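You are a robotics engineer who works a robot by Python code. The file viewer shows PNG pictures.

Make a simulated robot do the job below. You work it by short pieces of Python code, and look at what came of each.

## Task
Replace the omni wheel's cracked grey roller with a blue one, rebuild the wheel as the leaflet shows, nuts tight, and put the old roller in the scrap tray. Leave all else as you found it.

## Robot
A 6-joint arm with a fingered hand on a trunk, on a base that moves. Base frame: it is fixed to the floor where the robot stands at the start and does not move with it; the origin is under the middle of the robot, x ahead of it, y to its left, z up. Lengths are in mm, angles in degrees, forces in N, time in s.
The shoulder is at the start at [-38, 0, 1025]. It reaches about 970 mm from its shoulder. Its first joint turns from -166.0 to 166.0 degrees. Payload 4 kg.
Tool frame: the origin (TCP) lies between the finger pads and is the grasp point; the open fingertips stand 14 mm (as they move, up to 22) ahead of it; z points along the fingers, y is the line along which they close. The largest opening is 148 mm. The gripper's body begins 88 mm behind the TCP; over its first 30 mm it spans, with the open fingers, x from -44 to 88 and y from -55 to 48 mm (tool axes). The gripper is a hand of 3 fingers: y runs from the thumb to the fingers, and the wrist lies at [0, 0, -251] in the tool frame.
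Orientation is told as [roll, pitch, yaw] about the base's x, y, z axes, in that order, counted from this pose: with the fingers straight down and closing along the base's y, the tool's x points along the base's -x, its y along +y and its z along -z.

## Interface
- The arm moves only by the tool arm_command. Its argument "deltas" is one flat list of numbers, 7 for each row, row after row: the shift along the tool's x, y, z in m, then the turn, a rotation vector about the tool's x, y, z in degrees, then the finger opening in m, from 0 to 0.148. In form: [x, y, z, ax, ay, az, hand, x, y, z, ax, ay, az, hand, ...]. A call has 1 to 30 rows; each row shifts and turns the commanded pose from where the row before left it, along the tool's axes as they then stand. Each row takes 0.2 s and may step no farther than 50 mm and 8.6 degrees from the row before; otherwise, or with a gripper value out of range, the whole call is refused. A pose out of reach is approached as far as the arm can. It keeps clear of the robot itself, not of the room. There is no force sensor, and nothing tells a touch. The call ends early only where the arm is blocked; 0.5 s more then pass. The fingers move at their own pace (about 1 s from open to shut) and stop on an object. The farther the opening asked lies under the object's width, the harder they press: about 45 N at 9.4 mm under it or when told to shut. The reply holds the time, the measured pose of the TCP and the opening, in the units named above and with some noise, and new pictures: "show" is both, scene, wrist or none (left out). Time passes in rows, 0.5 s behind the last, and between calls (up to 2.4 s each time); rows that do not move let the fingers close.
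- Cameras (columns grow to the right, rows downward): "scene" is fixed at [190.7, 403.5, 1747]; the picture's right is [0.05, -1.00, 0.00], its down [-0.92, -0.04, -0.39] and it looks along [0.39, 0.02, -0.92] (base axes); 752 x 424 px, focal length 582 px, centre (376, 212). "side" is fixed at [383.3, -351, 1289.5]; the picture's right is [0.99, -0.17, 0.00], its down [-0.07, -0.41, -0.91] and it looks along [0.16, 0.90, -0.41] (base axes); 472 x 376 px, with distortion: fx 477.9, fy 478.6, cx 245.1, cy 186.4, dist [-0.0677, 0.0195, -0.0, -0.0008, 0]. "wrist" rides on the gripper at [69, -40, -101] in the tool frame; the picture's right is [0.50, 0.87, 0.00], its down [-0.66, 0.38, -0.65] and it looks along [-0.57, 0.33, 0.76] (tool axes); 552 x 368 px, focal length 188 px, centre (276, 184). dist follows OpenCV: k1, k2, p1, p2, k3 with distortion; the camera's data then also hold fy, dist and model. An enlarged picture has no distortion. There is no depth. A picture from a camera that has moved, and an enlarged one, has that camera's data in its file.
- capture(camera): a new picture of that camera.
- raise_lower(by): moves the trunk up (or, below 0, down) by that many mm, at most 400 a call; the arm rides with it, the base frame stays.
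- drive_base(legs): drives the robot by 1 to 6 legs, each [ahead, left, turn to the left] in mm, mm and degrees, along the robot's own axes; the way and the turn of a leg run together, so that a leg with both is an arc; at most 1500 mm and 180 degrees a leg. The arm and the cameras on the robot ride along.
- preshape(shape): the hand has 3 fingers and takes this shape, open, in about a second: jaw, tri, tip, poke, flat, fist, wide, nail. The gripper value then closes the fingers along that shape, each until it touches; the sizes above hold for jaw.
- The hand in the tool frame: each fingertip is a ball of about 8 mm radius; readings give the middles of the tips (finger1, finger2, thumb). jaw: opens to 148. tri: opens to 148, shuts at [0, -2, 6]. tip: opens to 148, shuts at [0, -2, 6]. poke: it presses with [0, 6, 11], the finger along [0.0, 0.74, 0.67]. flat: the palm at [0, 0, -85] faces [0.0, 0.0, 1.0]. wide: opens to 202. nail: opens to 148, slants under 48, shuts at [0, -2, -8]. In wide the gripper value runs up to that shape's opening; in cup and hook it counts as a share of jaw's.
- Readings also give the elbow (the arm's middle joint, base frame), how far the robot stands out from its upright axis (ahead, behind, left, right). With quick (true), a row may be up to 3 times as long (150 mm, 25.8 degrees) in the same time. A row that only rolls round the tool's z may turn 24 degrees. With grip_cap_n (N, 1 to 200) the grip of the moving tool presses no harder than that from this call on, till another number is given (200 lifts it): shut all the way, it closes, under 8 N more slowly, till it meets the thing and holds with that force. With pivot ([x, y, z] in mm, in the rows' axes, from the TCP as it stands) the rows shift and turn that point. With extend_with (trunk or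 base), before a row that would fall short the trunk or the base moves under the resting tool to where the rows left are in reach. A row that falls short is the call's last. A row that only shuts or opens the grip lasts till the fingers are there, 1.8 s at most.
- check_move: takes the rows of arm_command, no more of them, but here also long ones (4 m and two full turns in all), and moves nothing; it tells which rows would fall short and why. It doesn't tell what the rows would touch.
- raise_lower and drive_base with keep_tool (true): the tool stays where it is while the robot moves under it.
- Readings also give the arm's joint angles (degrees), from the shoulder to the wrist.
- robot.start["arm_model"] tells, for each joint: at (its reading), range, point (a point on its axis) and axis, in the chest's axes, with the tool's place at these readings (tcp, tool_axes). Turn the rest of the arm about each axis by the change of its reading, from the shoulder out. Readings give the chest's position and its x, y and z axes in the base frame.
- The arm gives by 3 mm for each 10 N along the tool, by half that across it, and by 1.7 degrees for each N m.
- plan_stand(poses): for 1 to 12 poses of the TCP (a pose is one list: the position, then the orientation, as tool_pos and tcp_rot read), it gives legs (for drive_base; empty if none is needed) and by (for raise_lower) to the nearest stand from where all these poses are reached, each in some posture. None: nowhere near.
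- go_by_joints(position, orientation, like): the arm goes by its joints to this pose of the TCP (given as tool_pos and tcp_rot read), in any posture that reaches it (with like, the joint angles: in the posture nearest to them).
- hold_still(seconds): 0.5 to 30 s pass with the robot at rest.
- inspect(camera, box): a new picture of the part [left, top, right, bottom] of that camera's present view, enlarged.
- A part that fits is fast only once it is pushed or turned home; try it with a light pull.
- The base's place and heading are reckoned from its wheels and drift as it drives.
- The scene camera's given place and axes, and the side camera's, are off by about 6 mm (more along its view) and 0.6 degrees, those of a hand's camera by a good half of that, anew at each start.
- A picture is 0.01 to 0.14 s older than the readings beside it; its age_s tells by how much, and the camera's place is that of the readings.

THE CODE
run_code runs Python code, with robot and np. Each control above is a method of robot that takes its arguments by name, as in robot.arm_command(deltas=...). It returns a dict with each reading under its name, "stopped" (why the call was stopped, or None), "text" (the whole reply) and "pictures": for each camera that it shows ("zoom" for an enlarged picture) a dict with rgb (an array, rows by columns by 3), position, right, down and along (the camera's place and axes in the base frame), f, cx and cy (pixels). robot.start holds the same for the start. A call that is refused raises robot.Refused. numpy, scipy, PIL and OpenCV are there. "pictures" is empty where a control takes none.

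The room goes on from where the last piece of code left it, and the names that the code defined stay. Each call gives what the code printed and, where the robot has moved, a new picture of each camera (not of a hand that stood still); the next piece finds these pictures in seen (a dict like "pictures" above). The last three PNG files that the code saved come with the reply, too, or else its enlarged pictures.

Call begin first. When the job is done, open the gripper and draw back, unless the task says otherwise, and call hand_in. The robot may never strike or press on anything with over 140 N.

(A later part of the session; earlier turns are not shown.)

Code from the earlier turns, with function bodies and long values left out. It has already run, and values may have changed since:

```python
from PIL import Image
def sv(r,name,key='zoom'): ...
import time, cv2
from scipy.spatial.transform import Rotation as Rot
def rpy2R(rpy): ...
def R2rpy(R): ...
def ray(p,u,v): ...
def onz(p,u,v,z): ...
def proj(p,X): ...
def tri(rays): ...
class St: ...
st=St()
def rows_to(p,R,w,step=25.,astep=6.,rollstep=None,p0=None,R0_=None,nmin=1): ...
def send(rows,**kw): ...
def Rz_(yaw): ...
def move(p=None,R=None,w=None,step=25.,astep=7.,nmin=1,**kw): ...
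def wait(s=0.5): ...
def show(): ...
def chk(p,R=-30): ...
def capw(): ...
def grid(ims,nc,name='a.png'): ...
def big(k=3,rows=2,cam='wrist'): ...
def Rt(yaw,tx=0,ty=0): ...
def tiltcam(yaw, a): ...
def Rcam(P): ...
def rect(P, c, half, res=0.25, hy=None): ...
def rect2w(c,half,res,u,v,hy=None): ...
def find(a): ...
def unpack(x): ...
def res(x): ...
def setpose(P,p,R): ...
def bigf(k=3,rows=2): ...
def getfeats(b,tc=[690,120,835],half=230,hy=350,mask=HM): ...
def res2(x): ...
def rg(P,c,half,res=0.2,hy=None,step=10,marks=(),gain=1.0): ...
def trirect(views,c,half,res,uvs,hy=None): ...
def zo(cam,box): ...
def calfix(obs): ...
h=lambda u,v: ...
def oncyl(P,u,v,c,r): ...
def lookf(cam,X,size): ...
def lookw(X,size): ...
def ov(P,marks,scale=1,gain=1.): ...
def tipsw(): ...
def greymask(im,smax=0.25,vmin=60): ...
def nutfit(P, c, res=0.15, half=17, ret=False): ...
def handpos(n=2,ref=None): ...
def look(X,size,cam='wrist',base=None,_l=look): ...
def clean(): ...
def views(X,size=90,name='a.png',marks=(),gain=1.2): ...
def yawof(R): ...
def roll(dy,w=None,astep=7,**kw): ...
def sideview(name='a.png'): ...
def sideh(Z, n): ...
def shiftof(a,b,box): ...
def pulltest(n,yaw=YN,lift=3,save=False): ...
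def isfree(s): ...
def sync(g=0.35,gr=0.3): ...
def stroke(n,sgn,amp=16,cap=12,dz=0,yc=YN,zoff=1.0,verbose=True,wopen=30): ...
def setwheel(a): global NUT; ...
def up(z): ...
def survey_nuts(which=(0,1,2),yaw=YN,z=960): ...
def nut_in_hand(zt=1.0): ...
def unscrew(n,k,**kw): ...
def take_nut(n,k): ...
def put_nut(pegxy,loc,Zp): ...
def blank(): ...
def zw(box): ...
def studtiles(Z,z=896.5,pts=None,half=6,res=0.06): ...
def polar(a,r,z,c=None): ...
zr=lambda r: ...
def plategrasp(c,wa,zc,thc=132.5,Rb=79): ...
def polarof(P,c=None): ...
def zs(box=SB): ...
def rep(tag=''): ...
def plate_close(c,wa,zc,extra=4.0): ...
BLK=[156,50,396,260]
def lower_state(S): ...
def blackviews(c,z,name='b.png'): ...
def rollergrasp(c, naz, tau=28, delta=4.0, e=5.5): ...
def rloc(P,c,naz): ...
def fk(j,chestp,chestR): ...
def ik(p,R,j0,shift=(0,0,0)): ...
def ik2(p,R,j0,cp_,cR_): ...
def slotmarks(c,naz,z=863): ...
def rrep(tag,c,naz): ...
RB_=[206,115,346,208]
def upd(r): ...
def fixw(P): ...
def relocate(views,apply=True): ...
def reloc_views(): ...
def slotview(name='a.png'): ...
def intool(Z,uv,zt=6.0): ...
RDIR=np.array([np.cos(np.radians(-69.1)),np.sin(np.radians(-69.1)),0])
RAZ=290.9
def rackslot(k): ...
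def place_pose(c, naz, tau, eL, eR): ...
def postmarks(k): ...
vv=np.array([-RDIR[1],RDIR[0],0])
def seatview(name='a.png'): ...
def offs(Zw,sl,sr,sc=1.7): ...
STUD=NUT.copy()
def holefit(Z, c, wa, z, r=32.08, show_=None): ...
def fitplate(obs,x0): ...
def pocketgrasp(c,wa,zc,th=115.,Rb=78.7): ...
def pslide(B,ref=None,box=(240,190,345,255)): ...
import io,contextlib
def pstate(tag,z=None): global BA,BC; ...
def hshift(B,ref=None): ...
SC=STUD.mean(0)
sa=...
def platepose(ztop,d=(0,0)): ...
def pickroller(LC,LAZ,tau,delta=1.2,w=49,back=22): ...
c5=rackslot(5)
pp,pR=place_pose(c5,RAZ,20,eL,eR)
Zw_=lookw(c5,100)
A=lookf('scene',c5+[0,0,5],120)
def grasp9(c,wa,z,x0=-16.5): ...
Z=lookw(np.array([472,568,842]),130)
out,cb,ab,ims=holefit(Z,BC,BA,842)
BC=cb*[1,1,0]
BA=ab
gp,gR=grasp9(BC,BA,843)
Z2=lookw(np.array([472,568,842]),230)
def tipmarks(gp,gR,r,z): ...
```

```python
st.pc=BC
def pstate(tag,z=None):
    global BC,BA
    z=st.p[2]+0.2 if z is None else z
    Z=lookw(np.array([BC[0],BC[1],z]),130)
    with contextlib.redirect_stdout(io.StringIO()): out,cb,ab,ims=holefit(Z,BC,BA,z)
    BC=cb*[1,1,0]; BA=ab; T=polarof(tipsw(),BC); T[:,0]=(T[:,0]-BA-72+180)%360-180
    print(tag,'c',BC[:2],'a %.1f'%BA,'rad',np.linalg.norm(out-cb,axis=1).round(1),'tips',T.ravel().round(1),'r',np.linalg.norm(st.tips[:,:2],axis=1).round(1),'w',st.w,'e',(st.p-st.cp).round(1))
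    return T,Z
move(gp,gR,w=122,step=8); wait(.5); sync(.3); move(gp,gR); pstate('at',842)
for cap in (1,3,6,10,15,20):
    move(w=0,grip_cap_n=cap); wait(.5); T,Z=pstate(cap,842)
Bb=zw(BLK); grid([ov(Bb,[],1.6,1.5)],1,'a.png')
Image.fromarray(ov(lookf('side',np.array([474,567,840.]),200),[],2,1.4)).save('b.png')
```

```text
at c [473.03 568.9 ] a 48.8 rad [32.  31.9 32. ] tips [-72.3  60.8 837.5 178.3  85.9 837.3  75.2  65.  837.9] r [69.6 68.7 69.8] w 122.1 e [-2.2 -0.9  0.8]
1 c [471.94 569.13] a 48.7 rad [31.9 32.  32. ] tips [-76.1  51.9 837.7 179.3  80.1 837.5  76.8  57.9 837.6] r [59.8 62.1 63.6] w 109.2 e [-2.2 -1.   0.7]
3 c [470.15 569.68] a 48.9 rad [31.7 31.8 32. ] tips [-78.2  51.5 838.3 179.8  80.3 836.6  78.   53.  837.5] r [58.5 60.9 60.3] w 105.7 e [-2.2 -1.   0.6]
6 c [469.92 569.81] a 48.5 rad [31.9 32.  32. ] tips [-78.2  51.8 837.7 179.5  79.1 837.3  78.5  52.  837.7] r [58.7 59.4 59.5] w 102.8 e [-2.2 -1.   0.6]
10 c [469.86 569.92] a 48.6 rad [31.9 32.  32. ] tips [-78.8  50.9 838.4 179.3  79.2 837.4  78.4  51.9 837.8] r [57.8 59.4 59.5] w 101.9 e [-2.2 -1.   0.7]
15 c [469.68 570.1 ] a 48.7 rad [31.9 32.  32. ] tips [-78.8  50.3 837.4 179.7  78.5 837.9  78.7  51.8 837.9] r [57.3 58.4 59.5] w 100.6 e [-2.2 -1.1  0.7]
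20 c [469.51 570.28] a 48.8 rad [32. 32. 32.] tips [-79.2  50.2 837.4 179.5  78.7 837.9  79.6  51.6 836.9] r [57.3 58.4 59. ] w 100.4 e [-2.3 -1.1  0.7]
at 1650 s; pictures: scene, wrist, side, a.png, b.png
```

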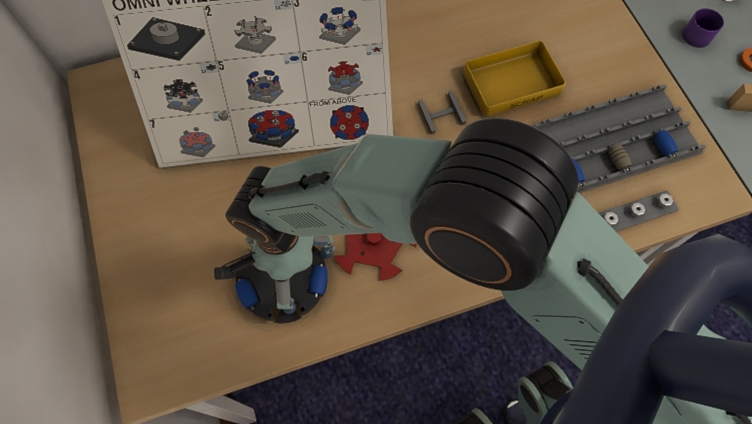

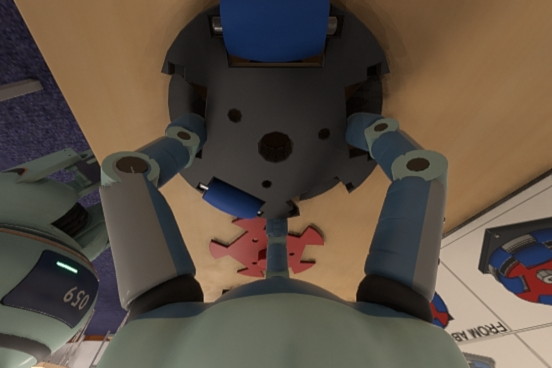

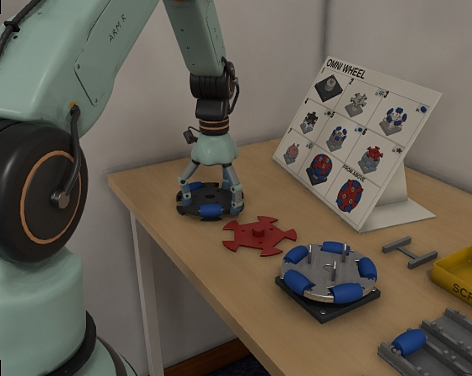

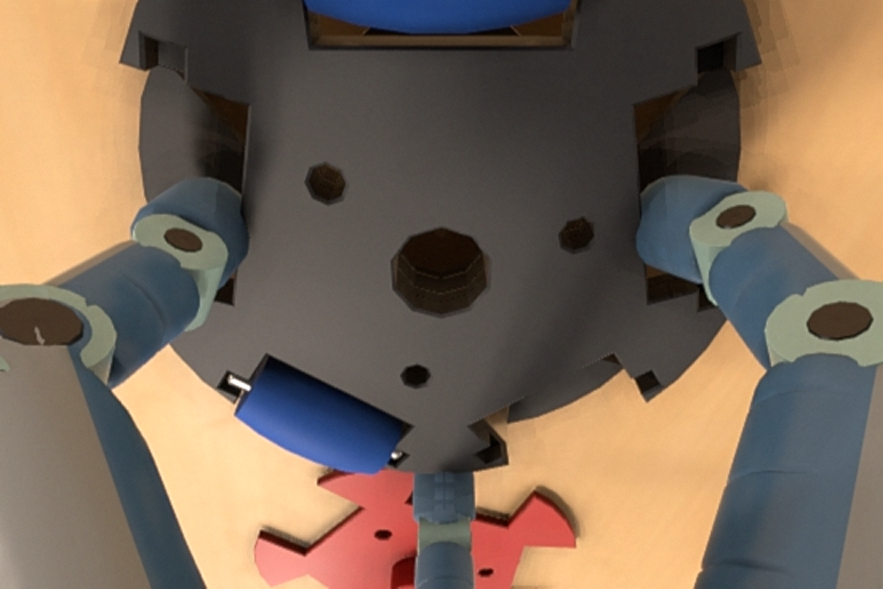

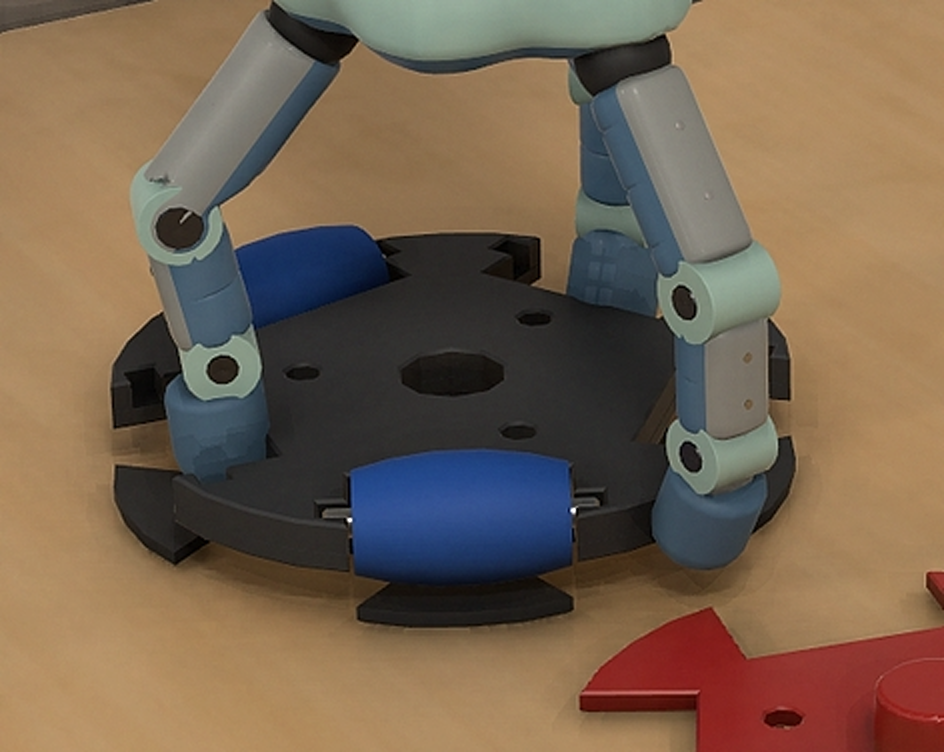

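```python
move(w=120); wait(.5); sync(.7,.3); move(st.cp+[0,0,-2.2]); pstate('at',842)
for cap in (1,3,8,14,20):
    move(w=0,grip_cap_n=cap); T,Z=pstate(cap,842)
Bref=zw(BLK); HP=np.array([(576,234),(326,183),(415,376)])/1.6
for k in range(3):
    move(st.cp+[0,0,2]); Bb=zw(BLK); s=hshift(Bb); print(k,s.ravel(),st.tips.ravel(),st.w,(st.p-st.cp).round(1))
    if abs(s).max()>3.5: print('SLIP'); break
else:
    for k in range(6):
        wait(8); Bb=zw(BLK); s=hshift(Bb); print('hold',s.ravel(),st.tips.ravel(),st.w,(st.p-st.cp).round(1))
        if abs(s).max()>3.5: print('SLIP'); break
Image.fromarray(ov(lookf('side',np.array([470,569,842.]),200),[],2,1.4)).save('b.png')
```

```text
at c [469.69 568.92] a 48.8 rad [31.8 31.9 32. ] tips [ -76.3   60.8  835.  -179.5   88.1  835.1   77.2   60.1  835.5] r [68.1 67.9 67.8] w 121.5 e [-0.6 -1.6  0.1]
1 c [469.09 568.87] a 48.4 rad [31.8 31.9 32. ] tips [ -79.2   52.3  835.1 -178.6   80.6  835.5   77.6   54.8  836.1] r [58.6 60.1 63.5] w 105.9 e [-0.4 -1.6  0.1]
3 c [469.03 568.97] a 48.5 rad [31.9 32.  32. ] tips [ -79.4   52.1  834.9 -178.4   79.2  834.5   80.    53.6  835.7] r [58.6 58.6 61.6] w 103.4 e [-0.5 -1.7 -0.1]
8 c [468.85 568.99] a 48.4 rad [31.9 32.  32. ] tips [ -79.7   52.   834.8 -178.6   80.1  835.2   80.3   53.   834.5] r [58.3 59.2 61.2] w 100.8 e [-0.4 -1.8 -0.2]
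14 c [468.58 569.24] a 48.3 rad [31.9 32.  32. ] tips [ -81.9   51.   834.6 -178.5   78.9  834.8   81.1   52.1  834.9] r [56.8 57.6 60.3] w 99.3 e [-0.5 -1.9 -0.2]
20 c [468.21 568.64] a 48.4 rad [31.7 31.9 31.9] tips [ -81.7   51.6  834.6 -177.7   78.3  835.3   80.5   51.6  834.9] r [56.8 57.3 60.3] w 98.4 e [-0.6 -1.9 -0.2]
0 [-0.1 -0.7  0.3 -1.  -0.1 -0.6] [ 48.8  29.1   6.6 -48.2  28.4   6.5  -0.1 -60.3   6.3] 97.8 [-0.6 -1.  -0.3]
1 [-0.1 -0.7  0.3 -1.1 -0.1 -0.6] [ 48.8  29.1   6.6 -48.2  28.4   6.5  -0.1 -60.3   6.3] 97.8 [-0.1 -1.6 -0.8]
2 [-0.1 -0.8  0.2 -1.  -0.1 -0.7] [ 48.8  29.1   6.6 -48.2  28.4   6.5  -0.1 -60.3   6.3] 97.8 [ 0.   0.  -0.4]
hold [-0.7 -1.7 -0.7 -1.6 -0.3 -1.1] [ 50.1  27.7   5.3 -48.2  28.4   6.5  -0.1 -60.3   6.3] 98.0 [ 0.1  0.1 -0.5]
hold [-0.7 -0.9 -0.4 -1.  -0.5 -0.8] [ 48.9  28.5   5.6 -48.2  28.4   6.5  -0.1 -60.3   6.3] 98.0 [ 0.1  0.1 -0.5]
hold [-0.7 -0.6 -0.3 -0.5 -0.3 -0.6] [ 48.9  28.5   5.6 -49.1  29.2   5.2  -0.1 -60.3   6.3] 98.2 [ 0.1  0.1 -0.5]
hold [-1.1 -0.5 -0.6 -0.9 -0.9 -0.6] [ 48.9  28.5   5.6 -49.7  28.    6.   -0.1 -60.3   6.3] 98.1 [ 0.1  0.1 -0.5]
hold [-0.8 -0.9 -0.3 -0.6 -0.2 -0.7] [ 48.9  28.5   5.6 -49.3  28.5   6.7  -0.1 -60.3   6.3] 98.3 [ 0.1  0.1 -0.5]
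hold [-1.  -1.2 -0.6 -0.7 -0.2 -0.8] [ 48.9  28.5   5.6 -49.3  28.5   6.7  -0.1 -60.3   6.3] 98.3 [ 0.1  0.1 -0.5]
at 1709 s; pictures: scene, wrist, side, b.png
```

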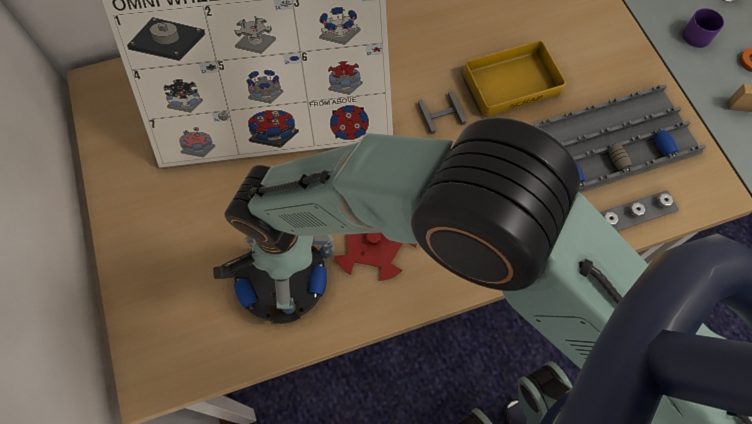

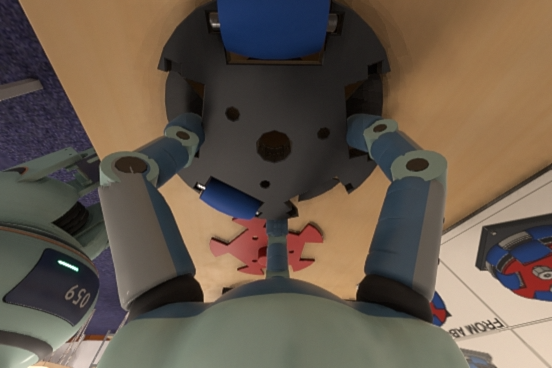

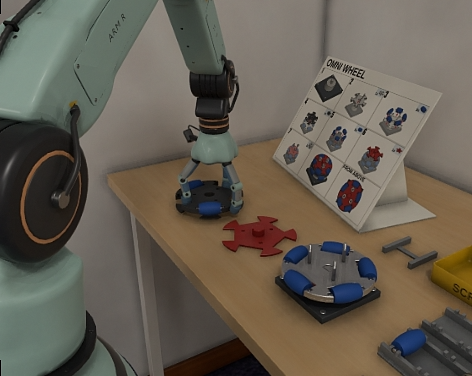

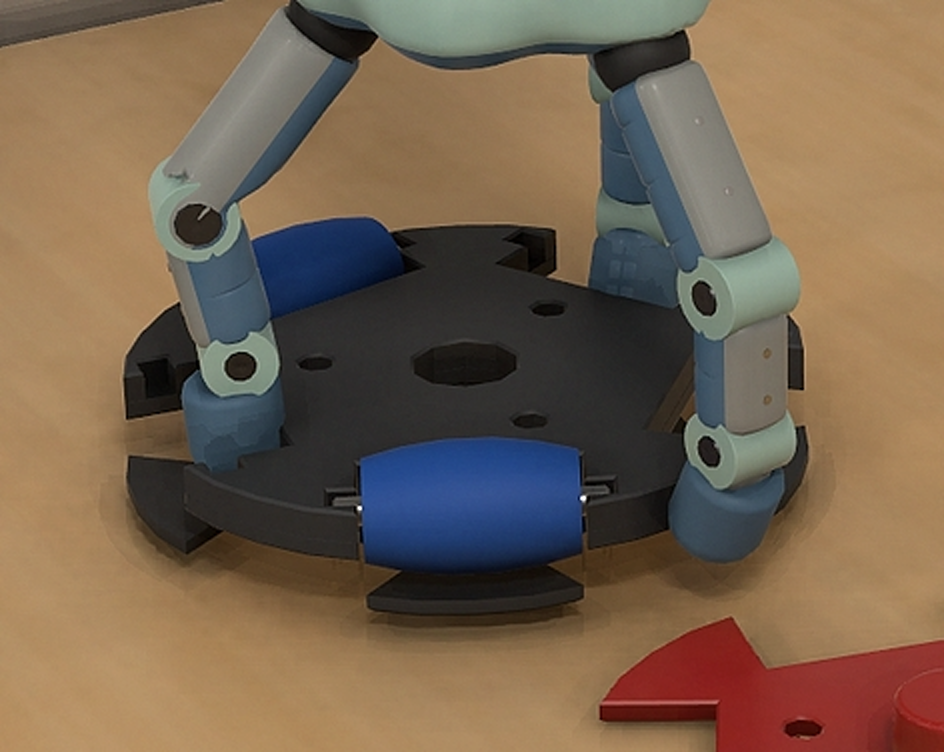

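```python
p0=st.cp.copy(); R0c=st.cR.copy()
for rep_ in range(2):
    rows=[]
    for d in ([0,0,8],[0,0,0],[0,10,4],[0,0,8],[-8,0,0],[0,0,0]):
        move(p0+d,step=8)
    roll(-8,astep=3); roll(8,astep=3)
    s=hshift(zw(BLK)); print(s.ravel(),st.w)
    if abs(s).max()>3.5: break
wait(.5)
zt=st.p[2]+0.6
Z=lookw(np.array([BC[0],BC[1],zt]),125)
out,cb,ab,ims=holefit(Z,BC,BA,zt)
ims.append(cv2.resize(rg(Z,cb,15,0.1,step=0,gain=2.,marks=[(*cb,11.3)]),(300,300)))
grid(ims,4,'a.png')
PIN=Z['hR'].T@(cb-Z['hp']); POFF=ab-yawof(Z['hR']); print(PIN,POFF,R2rpy(Z['hR']),R2rpy(st.cR))
x,(X,Rp),f=fitplate([(Z,proj(Z,np.vstack([out,cb])))],[cb[0],cb[1],zt,0,0,ab]); print(x)
```

```text
[-0.9 -1.  -0.3 -1.  -0.5 -0.9] 98.3
[-0.7 -1.5 -0.3 -1.  -0.  -1.1] 98.3
holes centre [467.78 571.36 849.23] angles [48.27 47.88 48.38] radii [31.32 31.51 31.6 ]
[ 18.34 -12.55  -1.43] 137.33038713003793 [  0.11   0.17 -89.15] [ -0.     0.03 -89.22]
[468.42 570.17 846.76  -0.31  -1.21  48.43]
at 1724 s; pictures: scene, wrist, side, a.png
```

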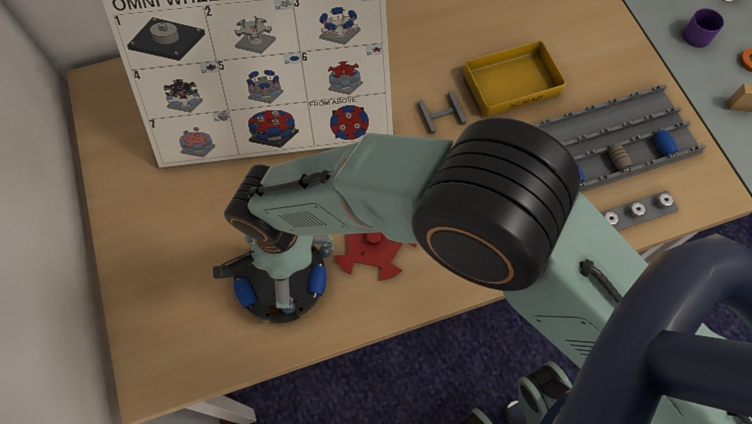

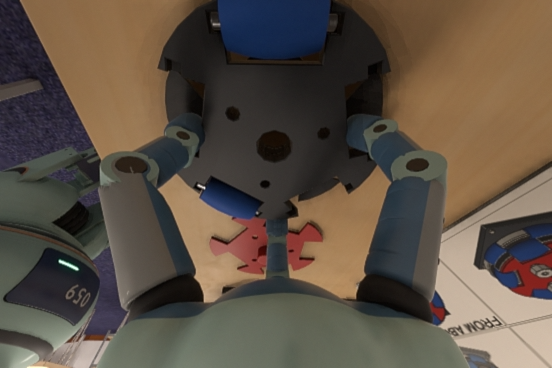

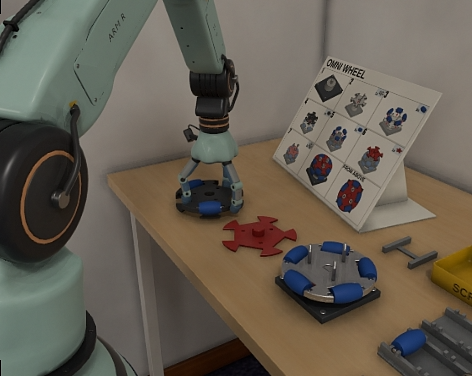

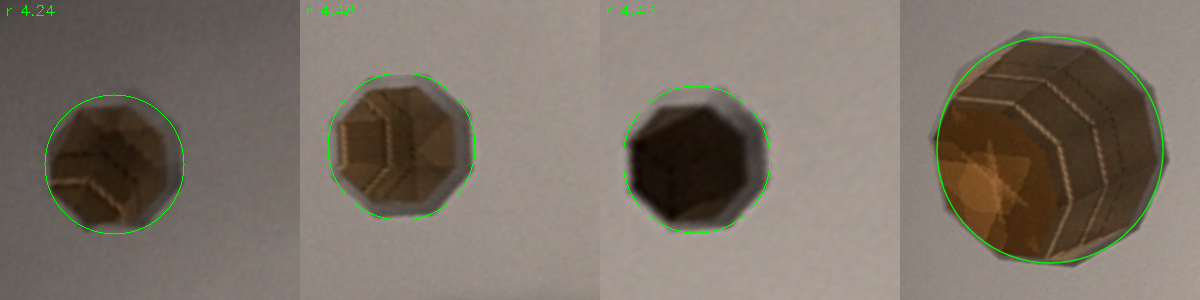

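```python
zt=Z['hp'][2]-0.0
out,cb,ab,ims=holefit(Z,np.array([468.4,570.3,0]),BA,zt)
PIN=Z['hR'].T@(cb-Z['hp']); POFF=ab-yawof(Z['hR']); print(PIN,POFF)
Rw=Rz_(sa-POFF)
def okgrip():
    s=hshift(zw(BLK)); good=abs(s).max()<3 and abs(st.w-98.2)<2; print(s.ravel(),st.w,st.p.round(0)); return good
pB=platepose(932); print(chk(pB,Rw))
pA=st.cp.copy(); R_a=st.cR.copy()
way=[(pA+[0,0,14],0),(pA+[0,0,30],0)]
q0=pA+[0,0,30]; qm=np.array([q0[0]+(pB[0]-q0[0])*.45,q0[1]+(pB[1]-q0[1])*.45,890])
way+=[((q0+qm)/2,.25),(qm,.5),(qm*[1,1,0]+[0,0,932],.6),((qm*[1,1,0]+[0,0,932]+pB)/2,.8),(pB,1)]
for p,f_ in way:
    Rm=Rot.from_rotvec(Rot.from_matrix(Rw@R_a.T).as_rotvec()*f_).as_matrix()@R_a
    move(p,Rm,step=7,astep=3)
    if not okgrip(): print('STOP'); break
wait(.5); print(st.p-st.cp,Rot.from_matrix(st.R@st.cR.T).as_rotvec(degrees=True))
A=lookf('side',SC+[0,0,10],190); Image.fromarray(ov(A,list(STUD),2,1.4)).save('a.png')
```

```text
holes centre [468.2  570.65 847.78] angles [48.35 47.92 48.46] radii [31.73 31.94 32.05]
[ 17.61 -12.15   0.03] 137.3932494143863
every row is in reach
[-1.  -1.3 -0.3 -1.2 -0.5 -1.1] 98.3 [480. 553. 862.]
[-0.9 -1.5  0.1 -1.4 -0.3 -1.1] 98.3 [482. 553. 878.]
[-0.3 -1.9  0.3 -1.2  0.1 -1.1] 98.2 [513. 478. 883.]
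[-1.  -2.2  0.4 -1.4  0.2 -1.3] 98.2 [543. 401. 889.]
[-1.2 -1.8  0.3 -1.6 -0.3 -1.2] 98.2 [543. 399. 930.]
[-1.6 -1.8  0.3 -1.6 -0.3 -1.2] 98.0 [582. 309. 931.]
[-1.3 -1.7  0.2 -1.7 -0.  -1.3] 98.0 [620. 217. 931.]
[-0.07  0.73 -1.19] [-0.14  0.17  0.17]
at 1741 s; pictures: scene, wrist, side, a.png
```

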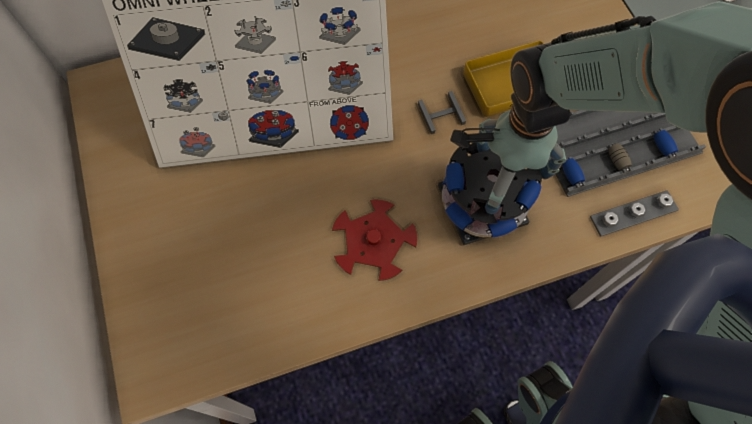

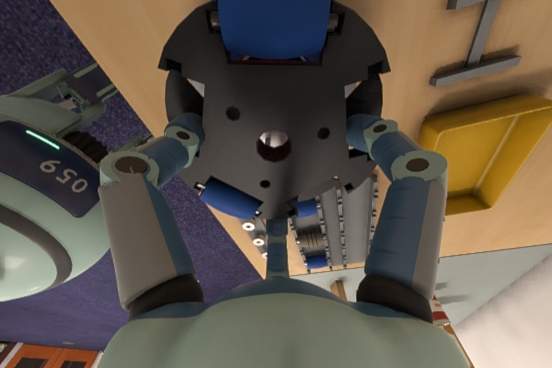

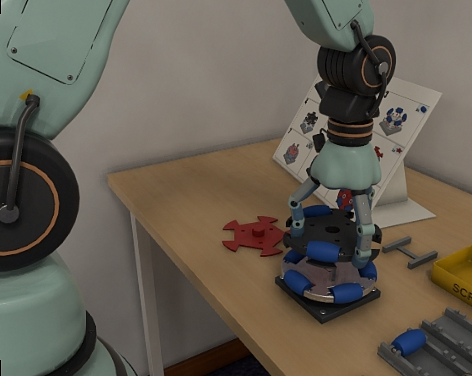

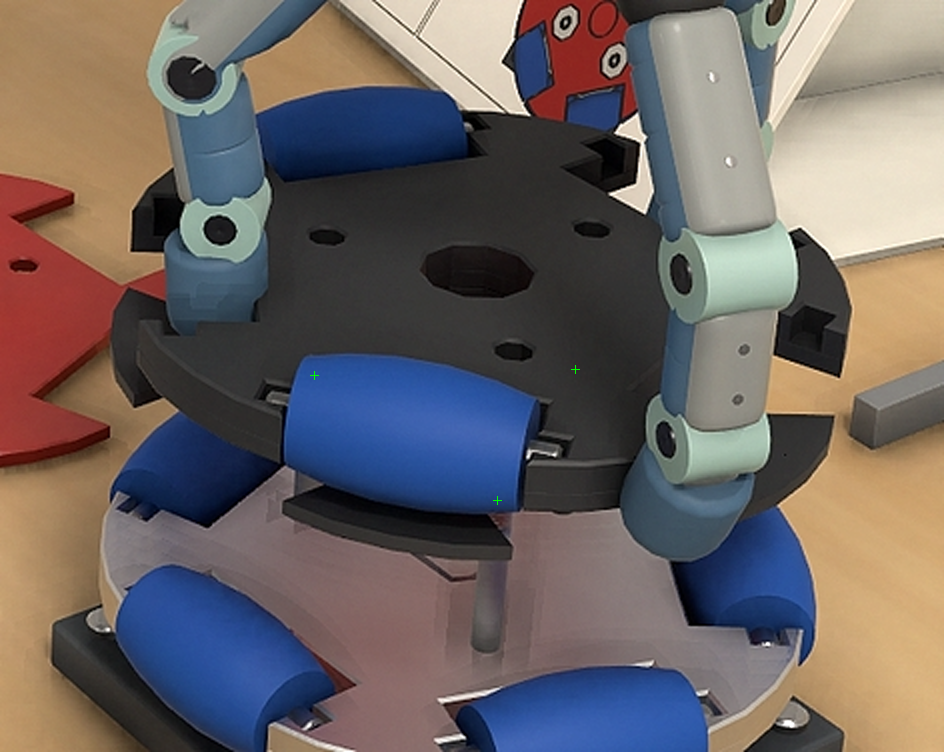

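```python
sync(.3,.3); move(platepose(922),Rw,step=4); wait(.5); okgrip(); print(st.p-st.cp)
zt=st.p[2]
def holeviews(zt):
    mk=[(s[0],s[1],zt) for s in STUD]+[(SC[0],SC[1],zt)]
    A=lookf('side',np.array([SC[0],SC[1],zt]),90); B=lookf('scene',np.array([SC[0],SC[1],zt]),120); C=lookw(np.array([SC[0],SC[1],zt]),125)
    ims=[]
    for P in (A,B,C):
        ims+=[rg(P,m,9,0.06,step=0,gain=2.,marks=[(*m,4.4),m]) for m in mk[:3]]
    grid(ims,3,'a.png'); return A,B,C
A,B,C=holeviews(zt)
```

```text
[-1.4 -1.8  0.2 -1.6 -0.  -1.3] 98.0 [622. 216. 921.]
[ 1.32 -0.18 -0.59]
at 1743 s; pictures: scene, wrist, side, a.png
```

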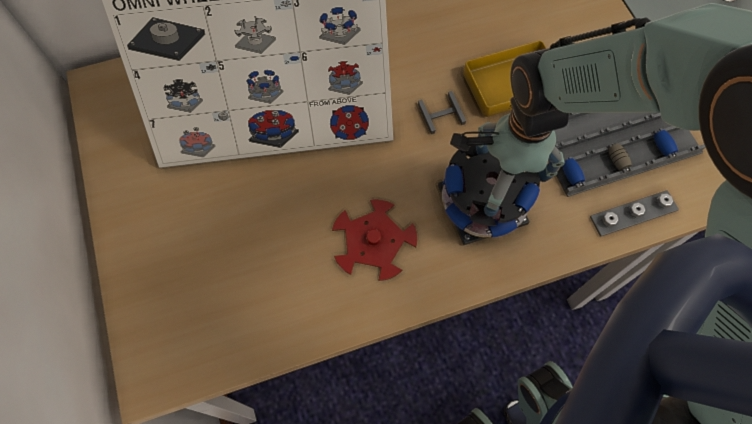

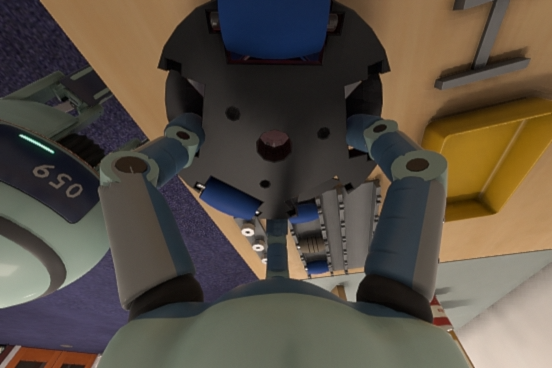

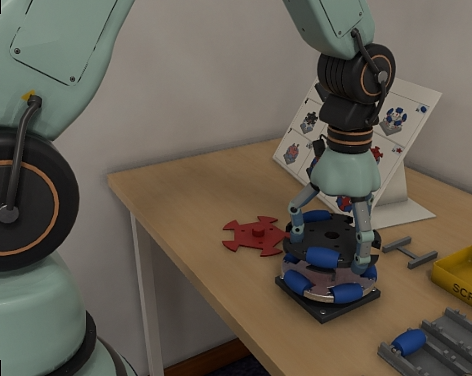

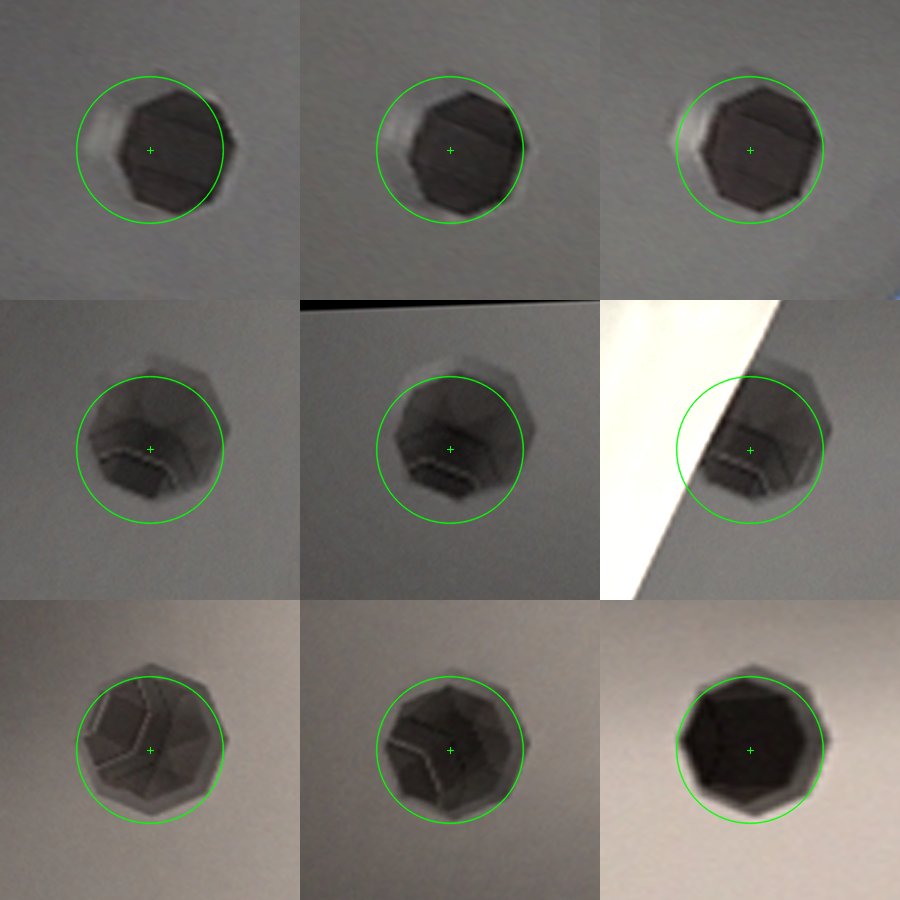

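```python
dxy=(-0.5,0.3)
for zt in (919,916.5,914,910,905,900,896,893):
    move(platepose(zt,dxy),Rw,step=3); s=hshift(zw(BLK)); e=st.p-st.cp; print(zt,s.ravel(),st.w,e.round(1),Rot.from_matrix(st.R@st.cR.T).as_rotvec(degrees=True).round(2))
    if abs(s).max()>3.5 or e[2]>1.8: print('resist'); break
A=lookf('side',SC+[0,0,-15],190); Image.fromarray(ov(A,[],2,1.4)).save('a.png')
```

```text
919 [-1.3 -1.8  0.3 -1.7  0.1 -1.3] 98.0 [-1.   1.9  0.2] [0.13 0.05 0.07]
916.5 [-1.4 -2.   0.2 -1.5  0.2 -1.3] 98.0 [0.  0.2 0.4] [0.13 0.05 0.07]
914 [-1.5 -1.9  0.1 -1.7  0.  -1.4] 98.0 [-0.3  0.5 -0.3] [0.13 0.05 0.07]
910 [-1.5 -1.9  0.2 -2.  -0.1 -1.4] 98.0 [-0.1  0.4  0. ] [0.22 0.01 0.07]
905 [-1.5 -1.8  0.2 -1.7 -0.1 -1.4] 98.0 [-0.3 -0.5 -0.6] [0.22 0.01 0.07]
900 [  0.7   7.8 -11.7   4.7 -25.   25. ] 98.0 [ 1.5 -0.3 -0.9] [0.22 0.01 0.07]
resist
at 1748 s; pictures: scene, wrist, side, a.png
```

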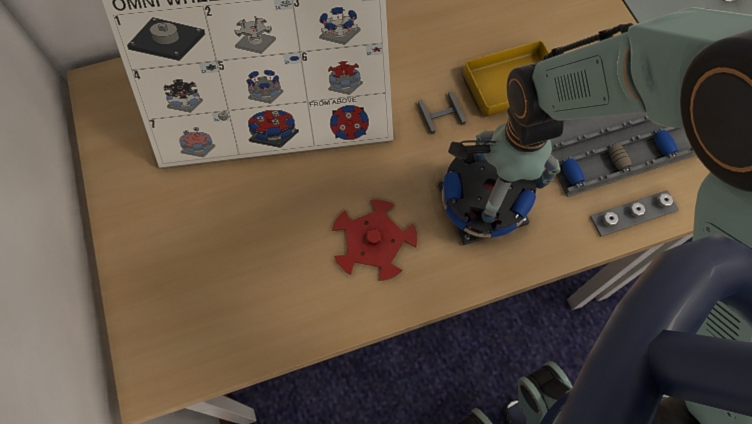

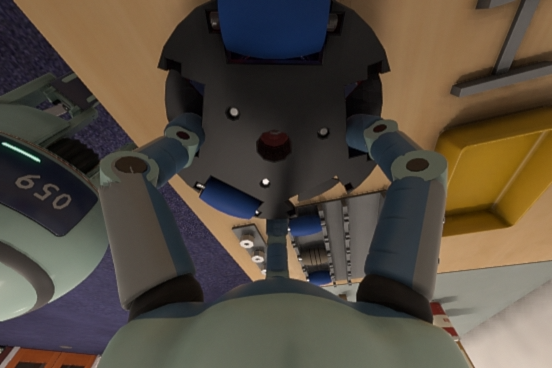

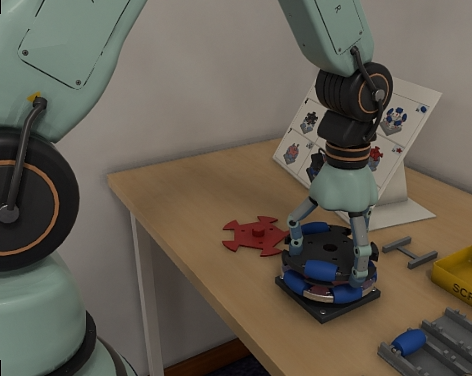

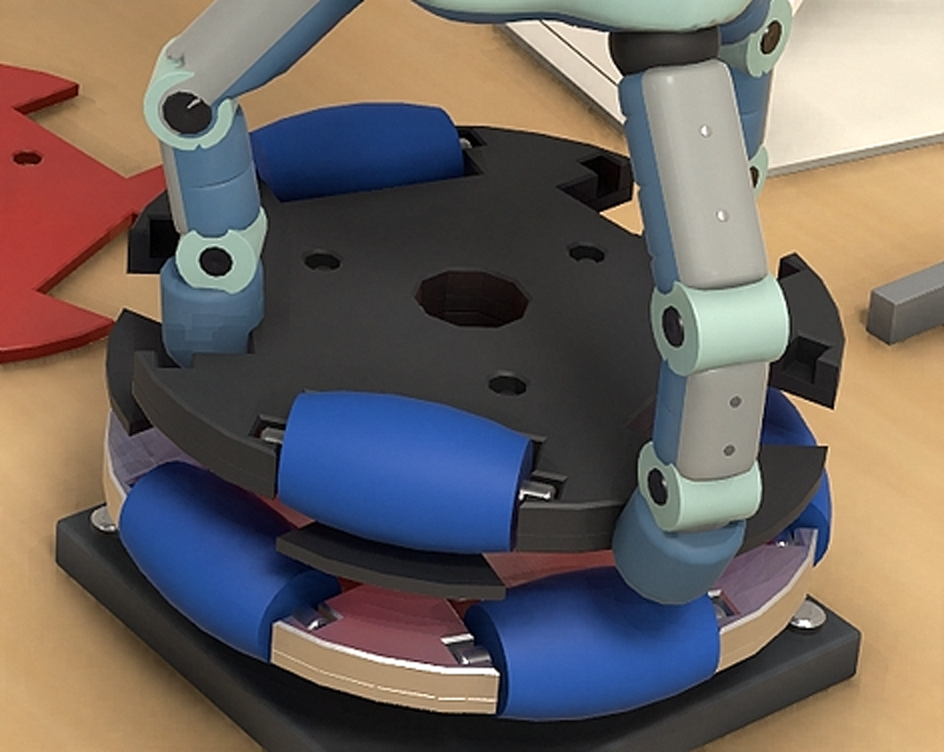

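```python
Bref=zw(BLK); HP=np.array([(250,110),(636,108),(312,52)])/1.6; HP[2]=(441/1.6,272/1.6)
for zt in (896,892,889.5,887.5,886,885,884):
    move(platepose(zt,dxy),Rw,step=3); s=hshift(zw(BLK)); e=st.p-st.cp; print(zt,s.ravel(),st.w,e.round(1),Rot.from_matrix(st.R@st.cR.T).as_rotvec(degrees=True).round(2))
    if abs(s[:2]).max()>2.0 or e[2]>1.8: print('resist'); break
A=lookf('side',SC+[0,0,-25],190); Image.fromarray(ov(A,[],2,1.4)).save('a.png')
```

```text
896 [-0.1 -0.1  0.2  0.2 -0.2 -0.2] 98.0 [ 0.3  0.2 -0.7] [0.13 0.05 0.07]
892 [ -0.2  -0.4  -4.2 -16.   -0.8   0.2] 98.0 [ 1.  -1.3 -0.9] [0.13 0.05 0.07]
resist
at 1749 s; pictures: scene, wrist, side, a.png
```

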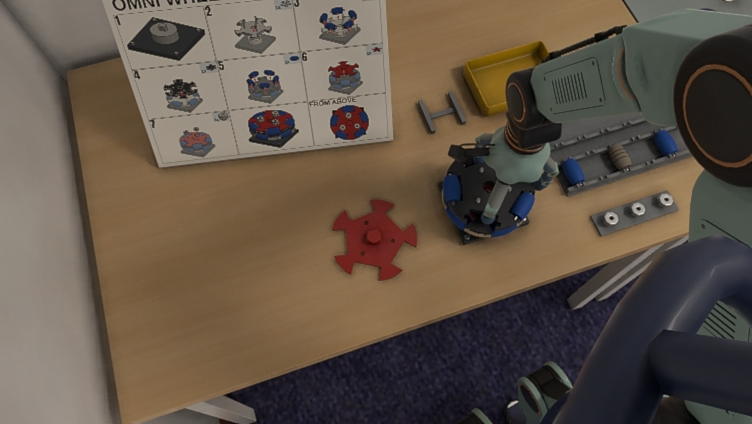

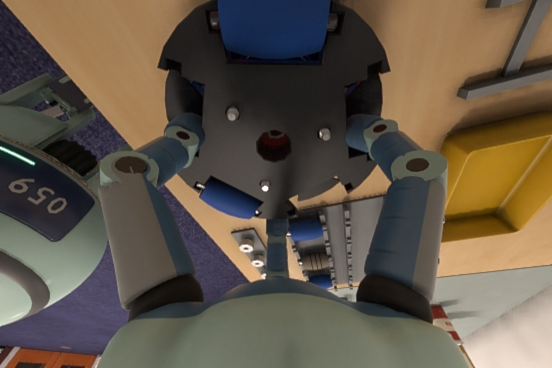

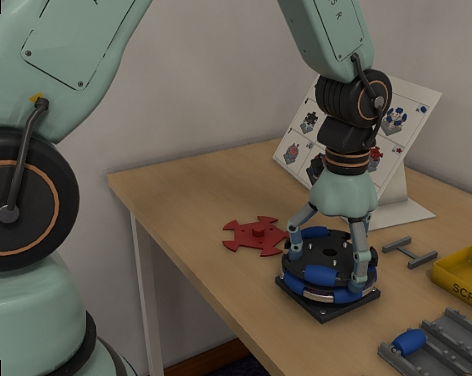

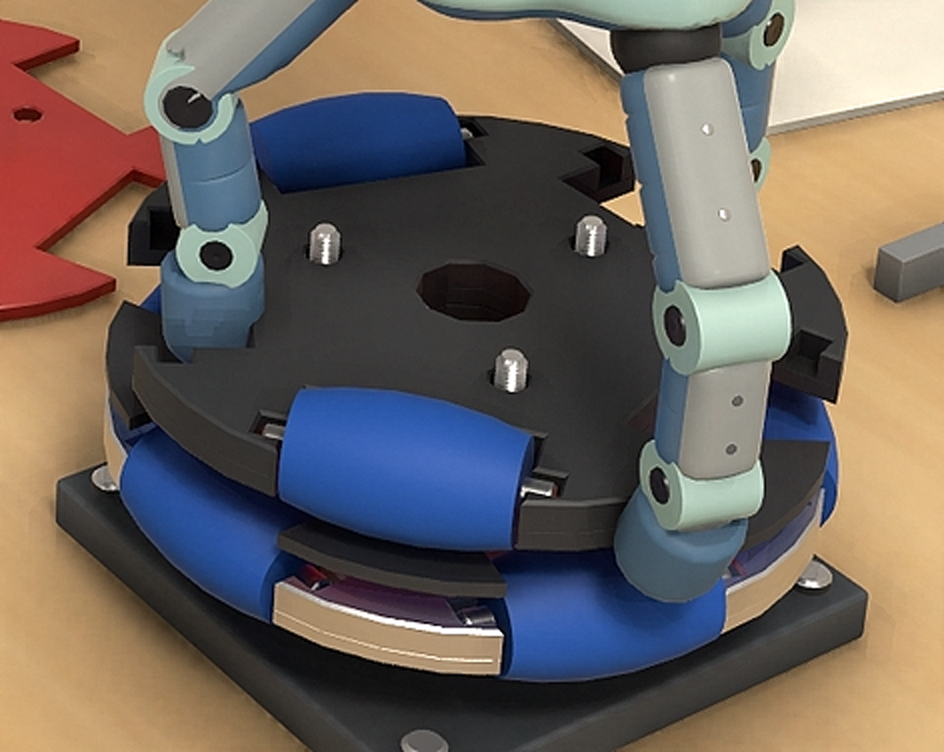

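```python
Bref=zw(BLK)
for zt in (889.5,887.5,886,885,884):
    move(platepose(zt,dxy),Rw,step=3); s=hshift(zw(BLK)); e=st.p-st.cp; print(zt,s.ravel(),st.w,e.round(1),Rot.from_matrix(st.R@st.cR.T).as_rotvec(degrees=True).round(2))
    if e[2]>1.8: print('resist'); break
A=lookf('side',SC+[0,0,-25],190); Image.fromarray(ov(A,[],2,1.4)).save('a.png')
```

```text
889.5 [ 0.1  0.5 -0.3  0.9 -0.7  1.4] 98.0 [-0.3 -1.1 -1.7] [0.22 0.01 0.07]
887.5 [ 0.1  0.6 -1.7  1.5 -1.2  2.2] 98.0 [ 1.3  0.8 -1.4] [0.22 0.01 0.07]
886 [ -0.1   0.5  -2.    1.3  -4.  -25. ] 98.0 [ 0.6 -0.6 -1.4] [0.22 0.01 0.07]
885 [ -0.1   0.9  -1.9   1.4  -4.  -25. ] 98.0 [ 0.7 -0.6 -0.8] [ 0.09 -0.04  0.07]
884 [ -0.6  -1.2  -2.    1.2  -5.  -25. ] 93.8 [ 0.3 -0.6  0.3] [ 0.22  0.01 -0.03]
at 1753 s; pictures: scene, wrist, side, a.png
```

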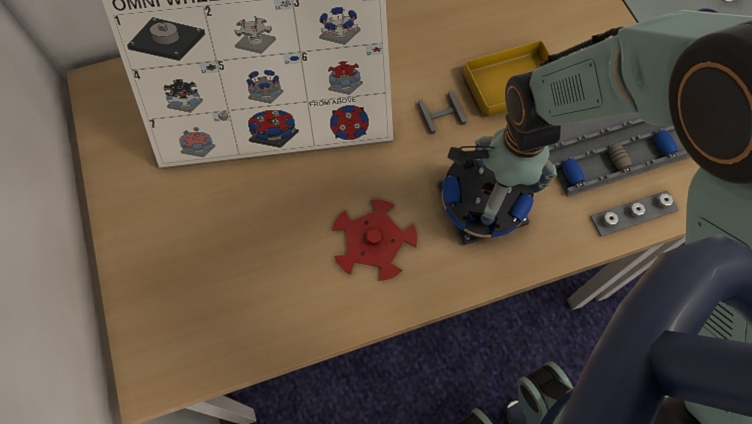

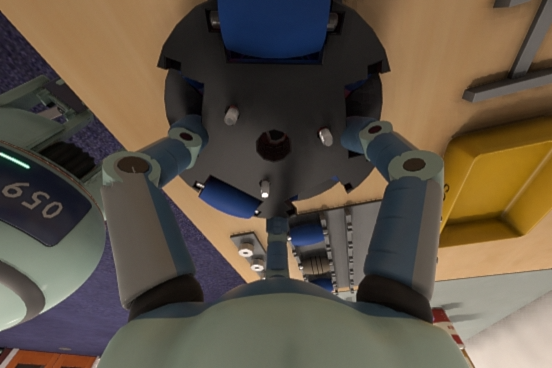

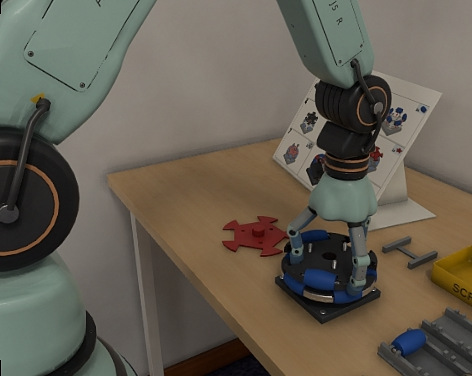

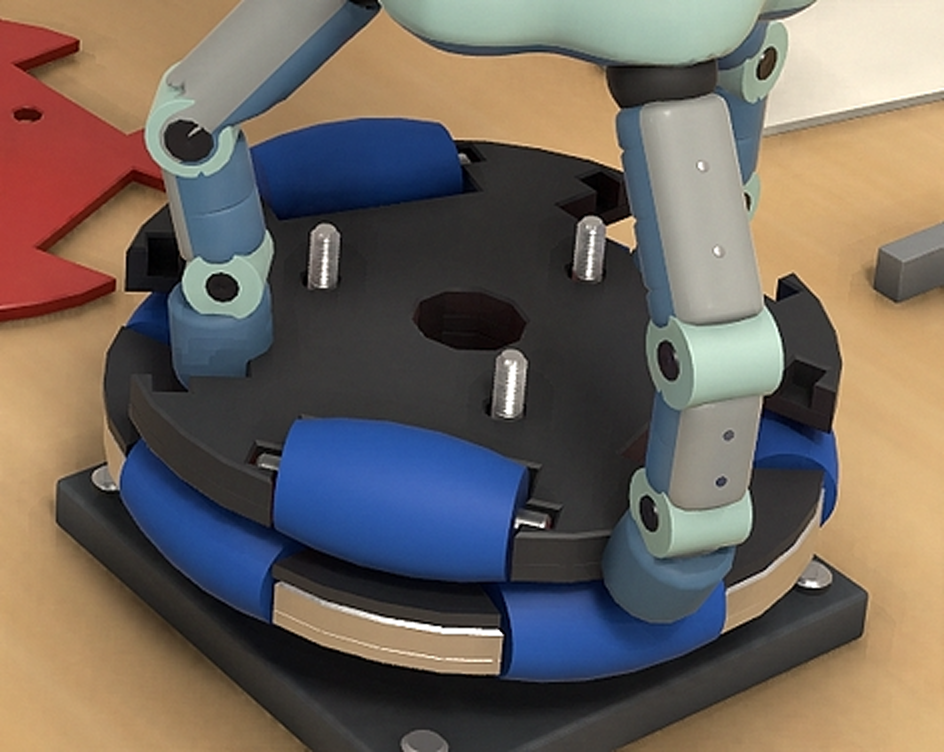

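```python
move(w=124); wait(.5); st.pc=SC*[1,1,0]; rep('open')
move(st.cp+[0,0,8],step=4); move(st.cp+[0,0,40],step=10)
A=lookf('side',SC+[0,0,-25],190); Image.fromarray(ov(A,list(STUD),2,1.4)).save('a.png')
Z2=lookw(np.array([SC[0],SC[1],885]),230)
Image.fromarray(rg(Z2,[SC[0],SC[1],885],90,0.2,gain=1.6,marks=list(STUD))).save('b.png')
```

```text
open w 125.3 e [ 0.22 -0.07 -0.79] [0.17 0.14 0.07] tips [ 18.35  63.78 877.42 276.61  90.78 877.01 171.48  61.03 877.28] [70.28 69.7  70.4 ]
at 1757 s; pictures: scene, wrist, side, a.png, b.png
```

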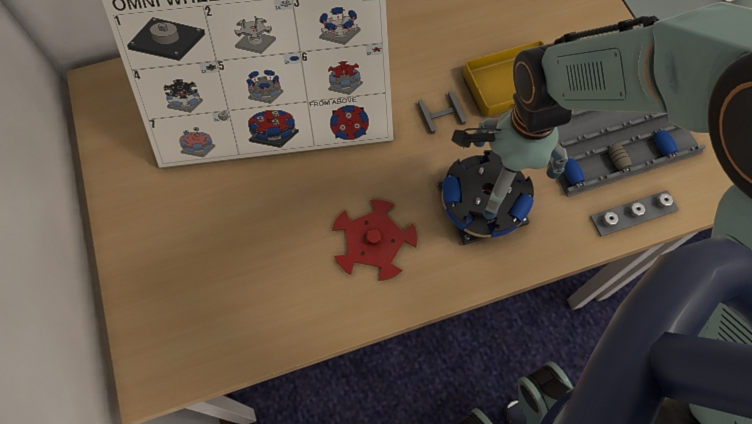

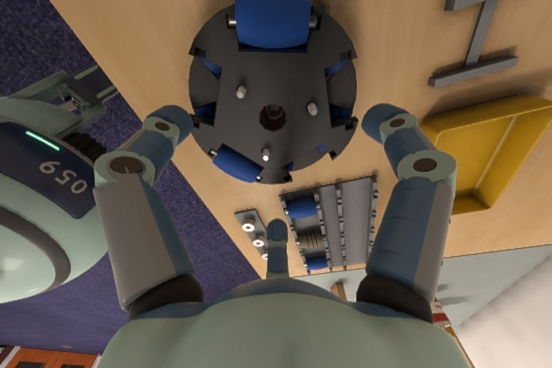

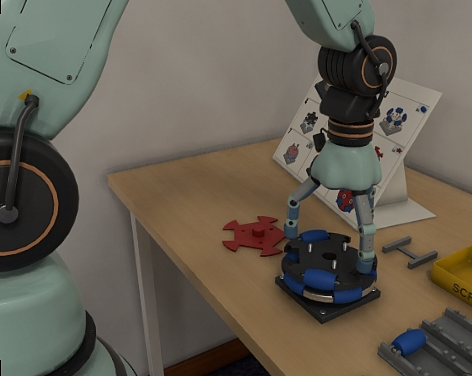

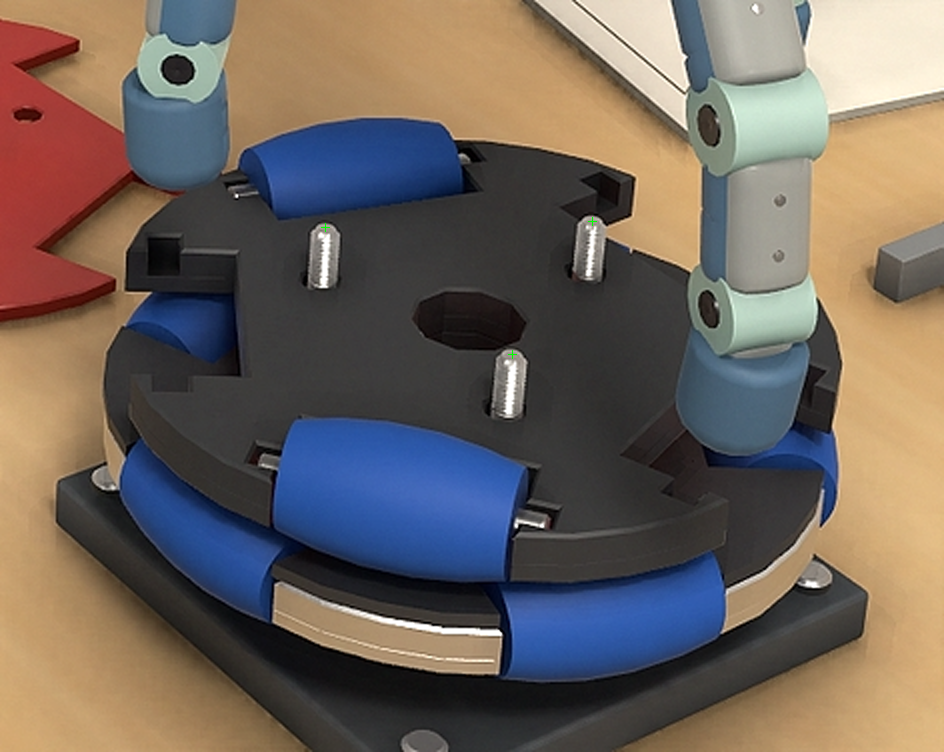

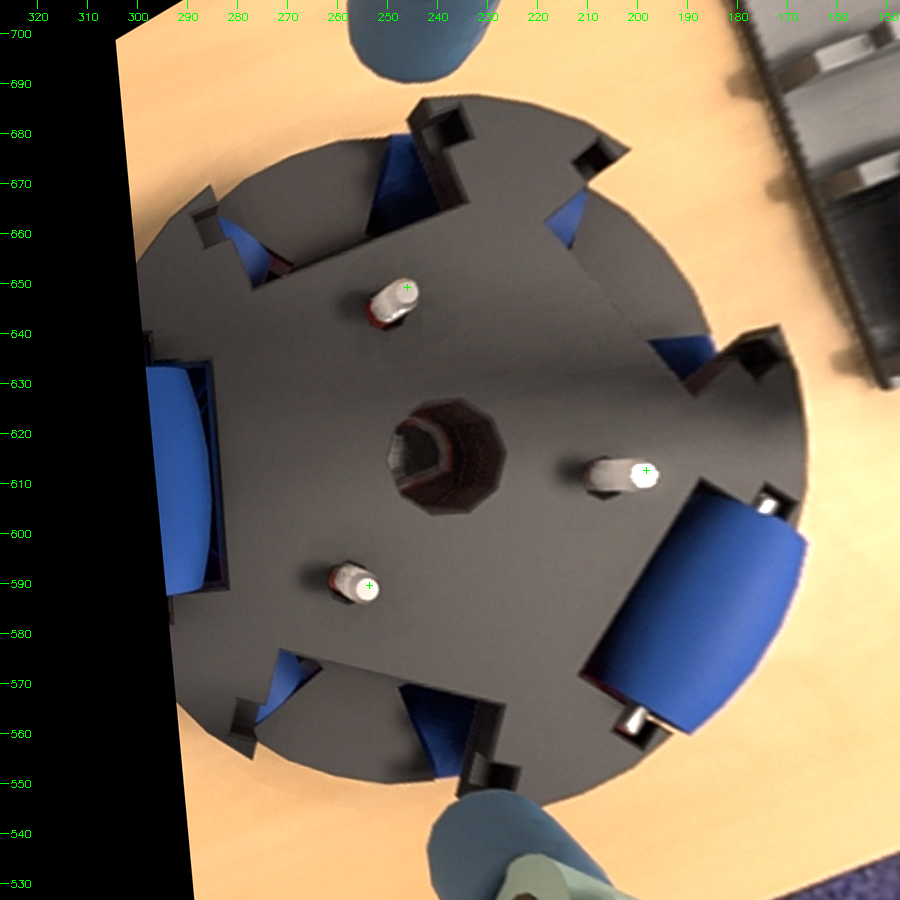

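```python
up(965)
WA=sa
for k in (0,2,4):
    az=WA+72*k; c=polar(az,61.1,881.3,SC); p,R,_=rollergrasp(c,az,30,1.2,5.3); print(round(az,1),chk(p,R))
cR5=c5-vv*0.3-RDIR*0.5
gp,gR,_=rollergrasp(cR5,RAZ,17,1.3,5.3)
move(gp+[0,0,115],gR,w=47,step=25); move(gp-gR[:,2]*50,gR,step=20); wait(.5); sync(); move(gp-gR[:,2]*25,gR,step=10); wait(.5); sync()
Zw_=lookw(cR5,100); mk=[(*cR5,14.4),(*(cR5+vv*23),10.6),(*(cR5-vv*23),10.6),cR5+vv*28,cR5-vv*28]
Image.fromarray(ov(Zw_,mk,1.8,1.4)).save('a.png'); print(st.p-st.cp)
```

```text
22.7 every row is in reach
166.7 would fall short: row 1 (row 1: joint 6 at its end (1 is at the shoulder); short by 43.0 mm and 46.0 degrees; another posture of the arm reaches the last pose; with extend_with the robot looks for a place from which the rows are in reach)
310.7 every row is in reach
[ 0.26 -0.91  0.52]
at 1764 s; pictures: scene, wrist, side, a.png
```

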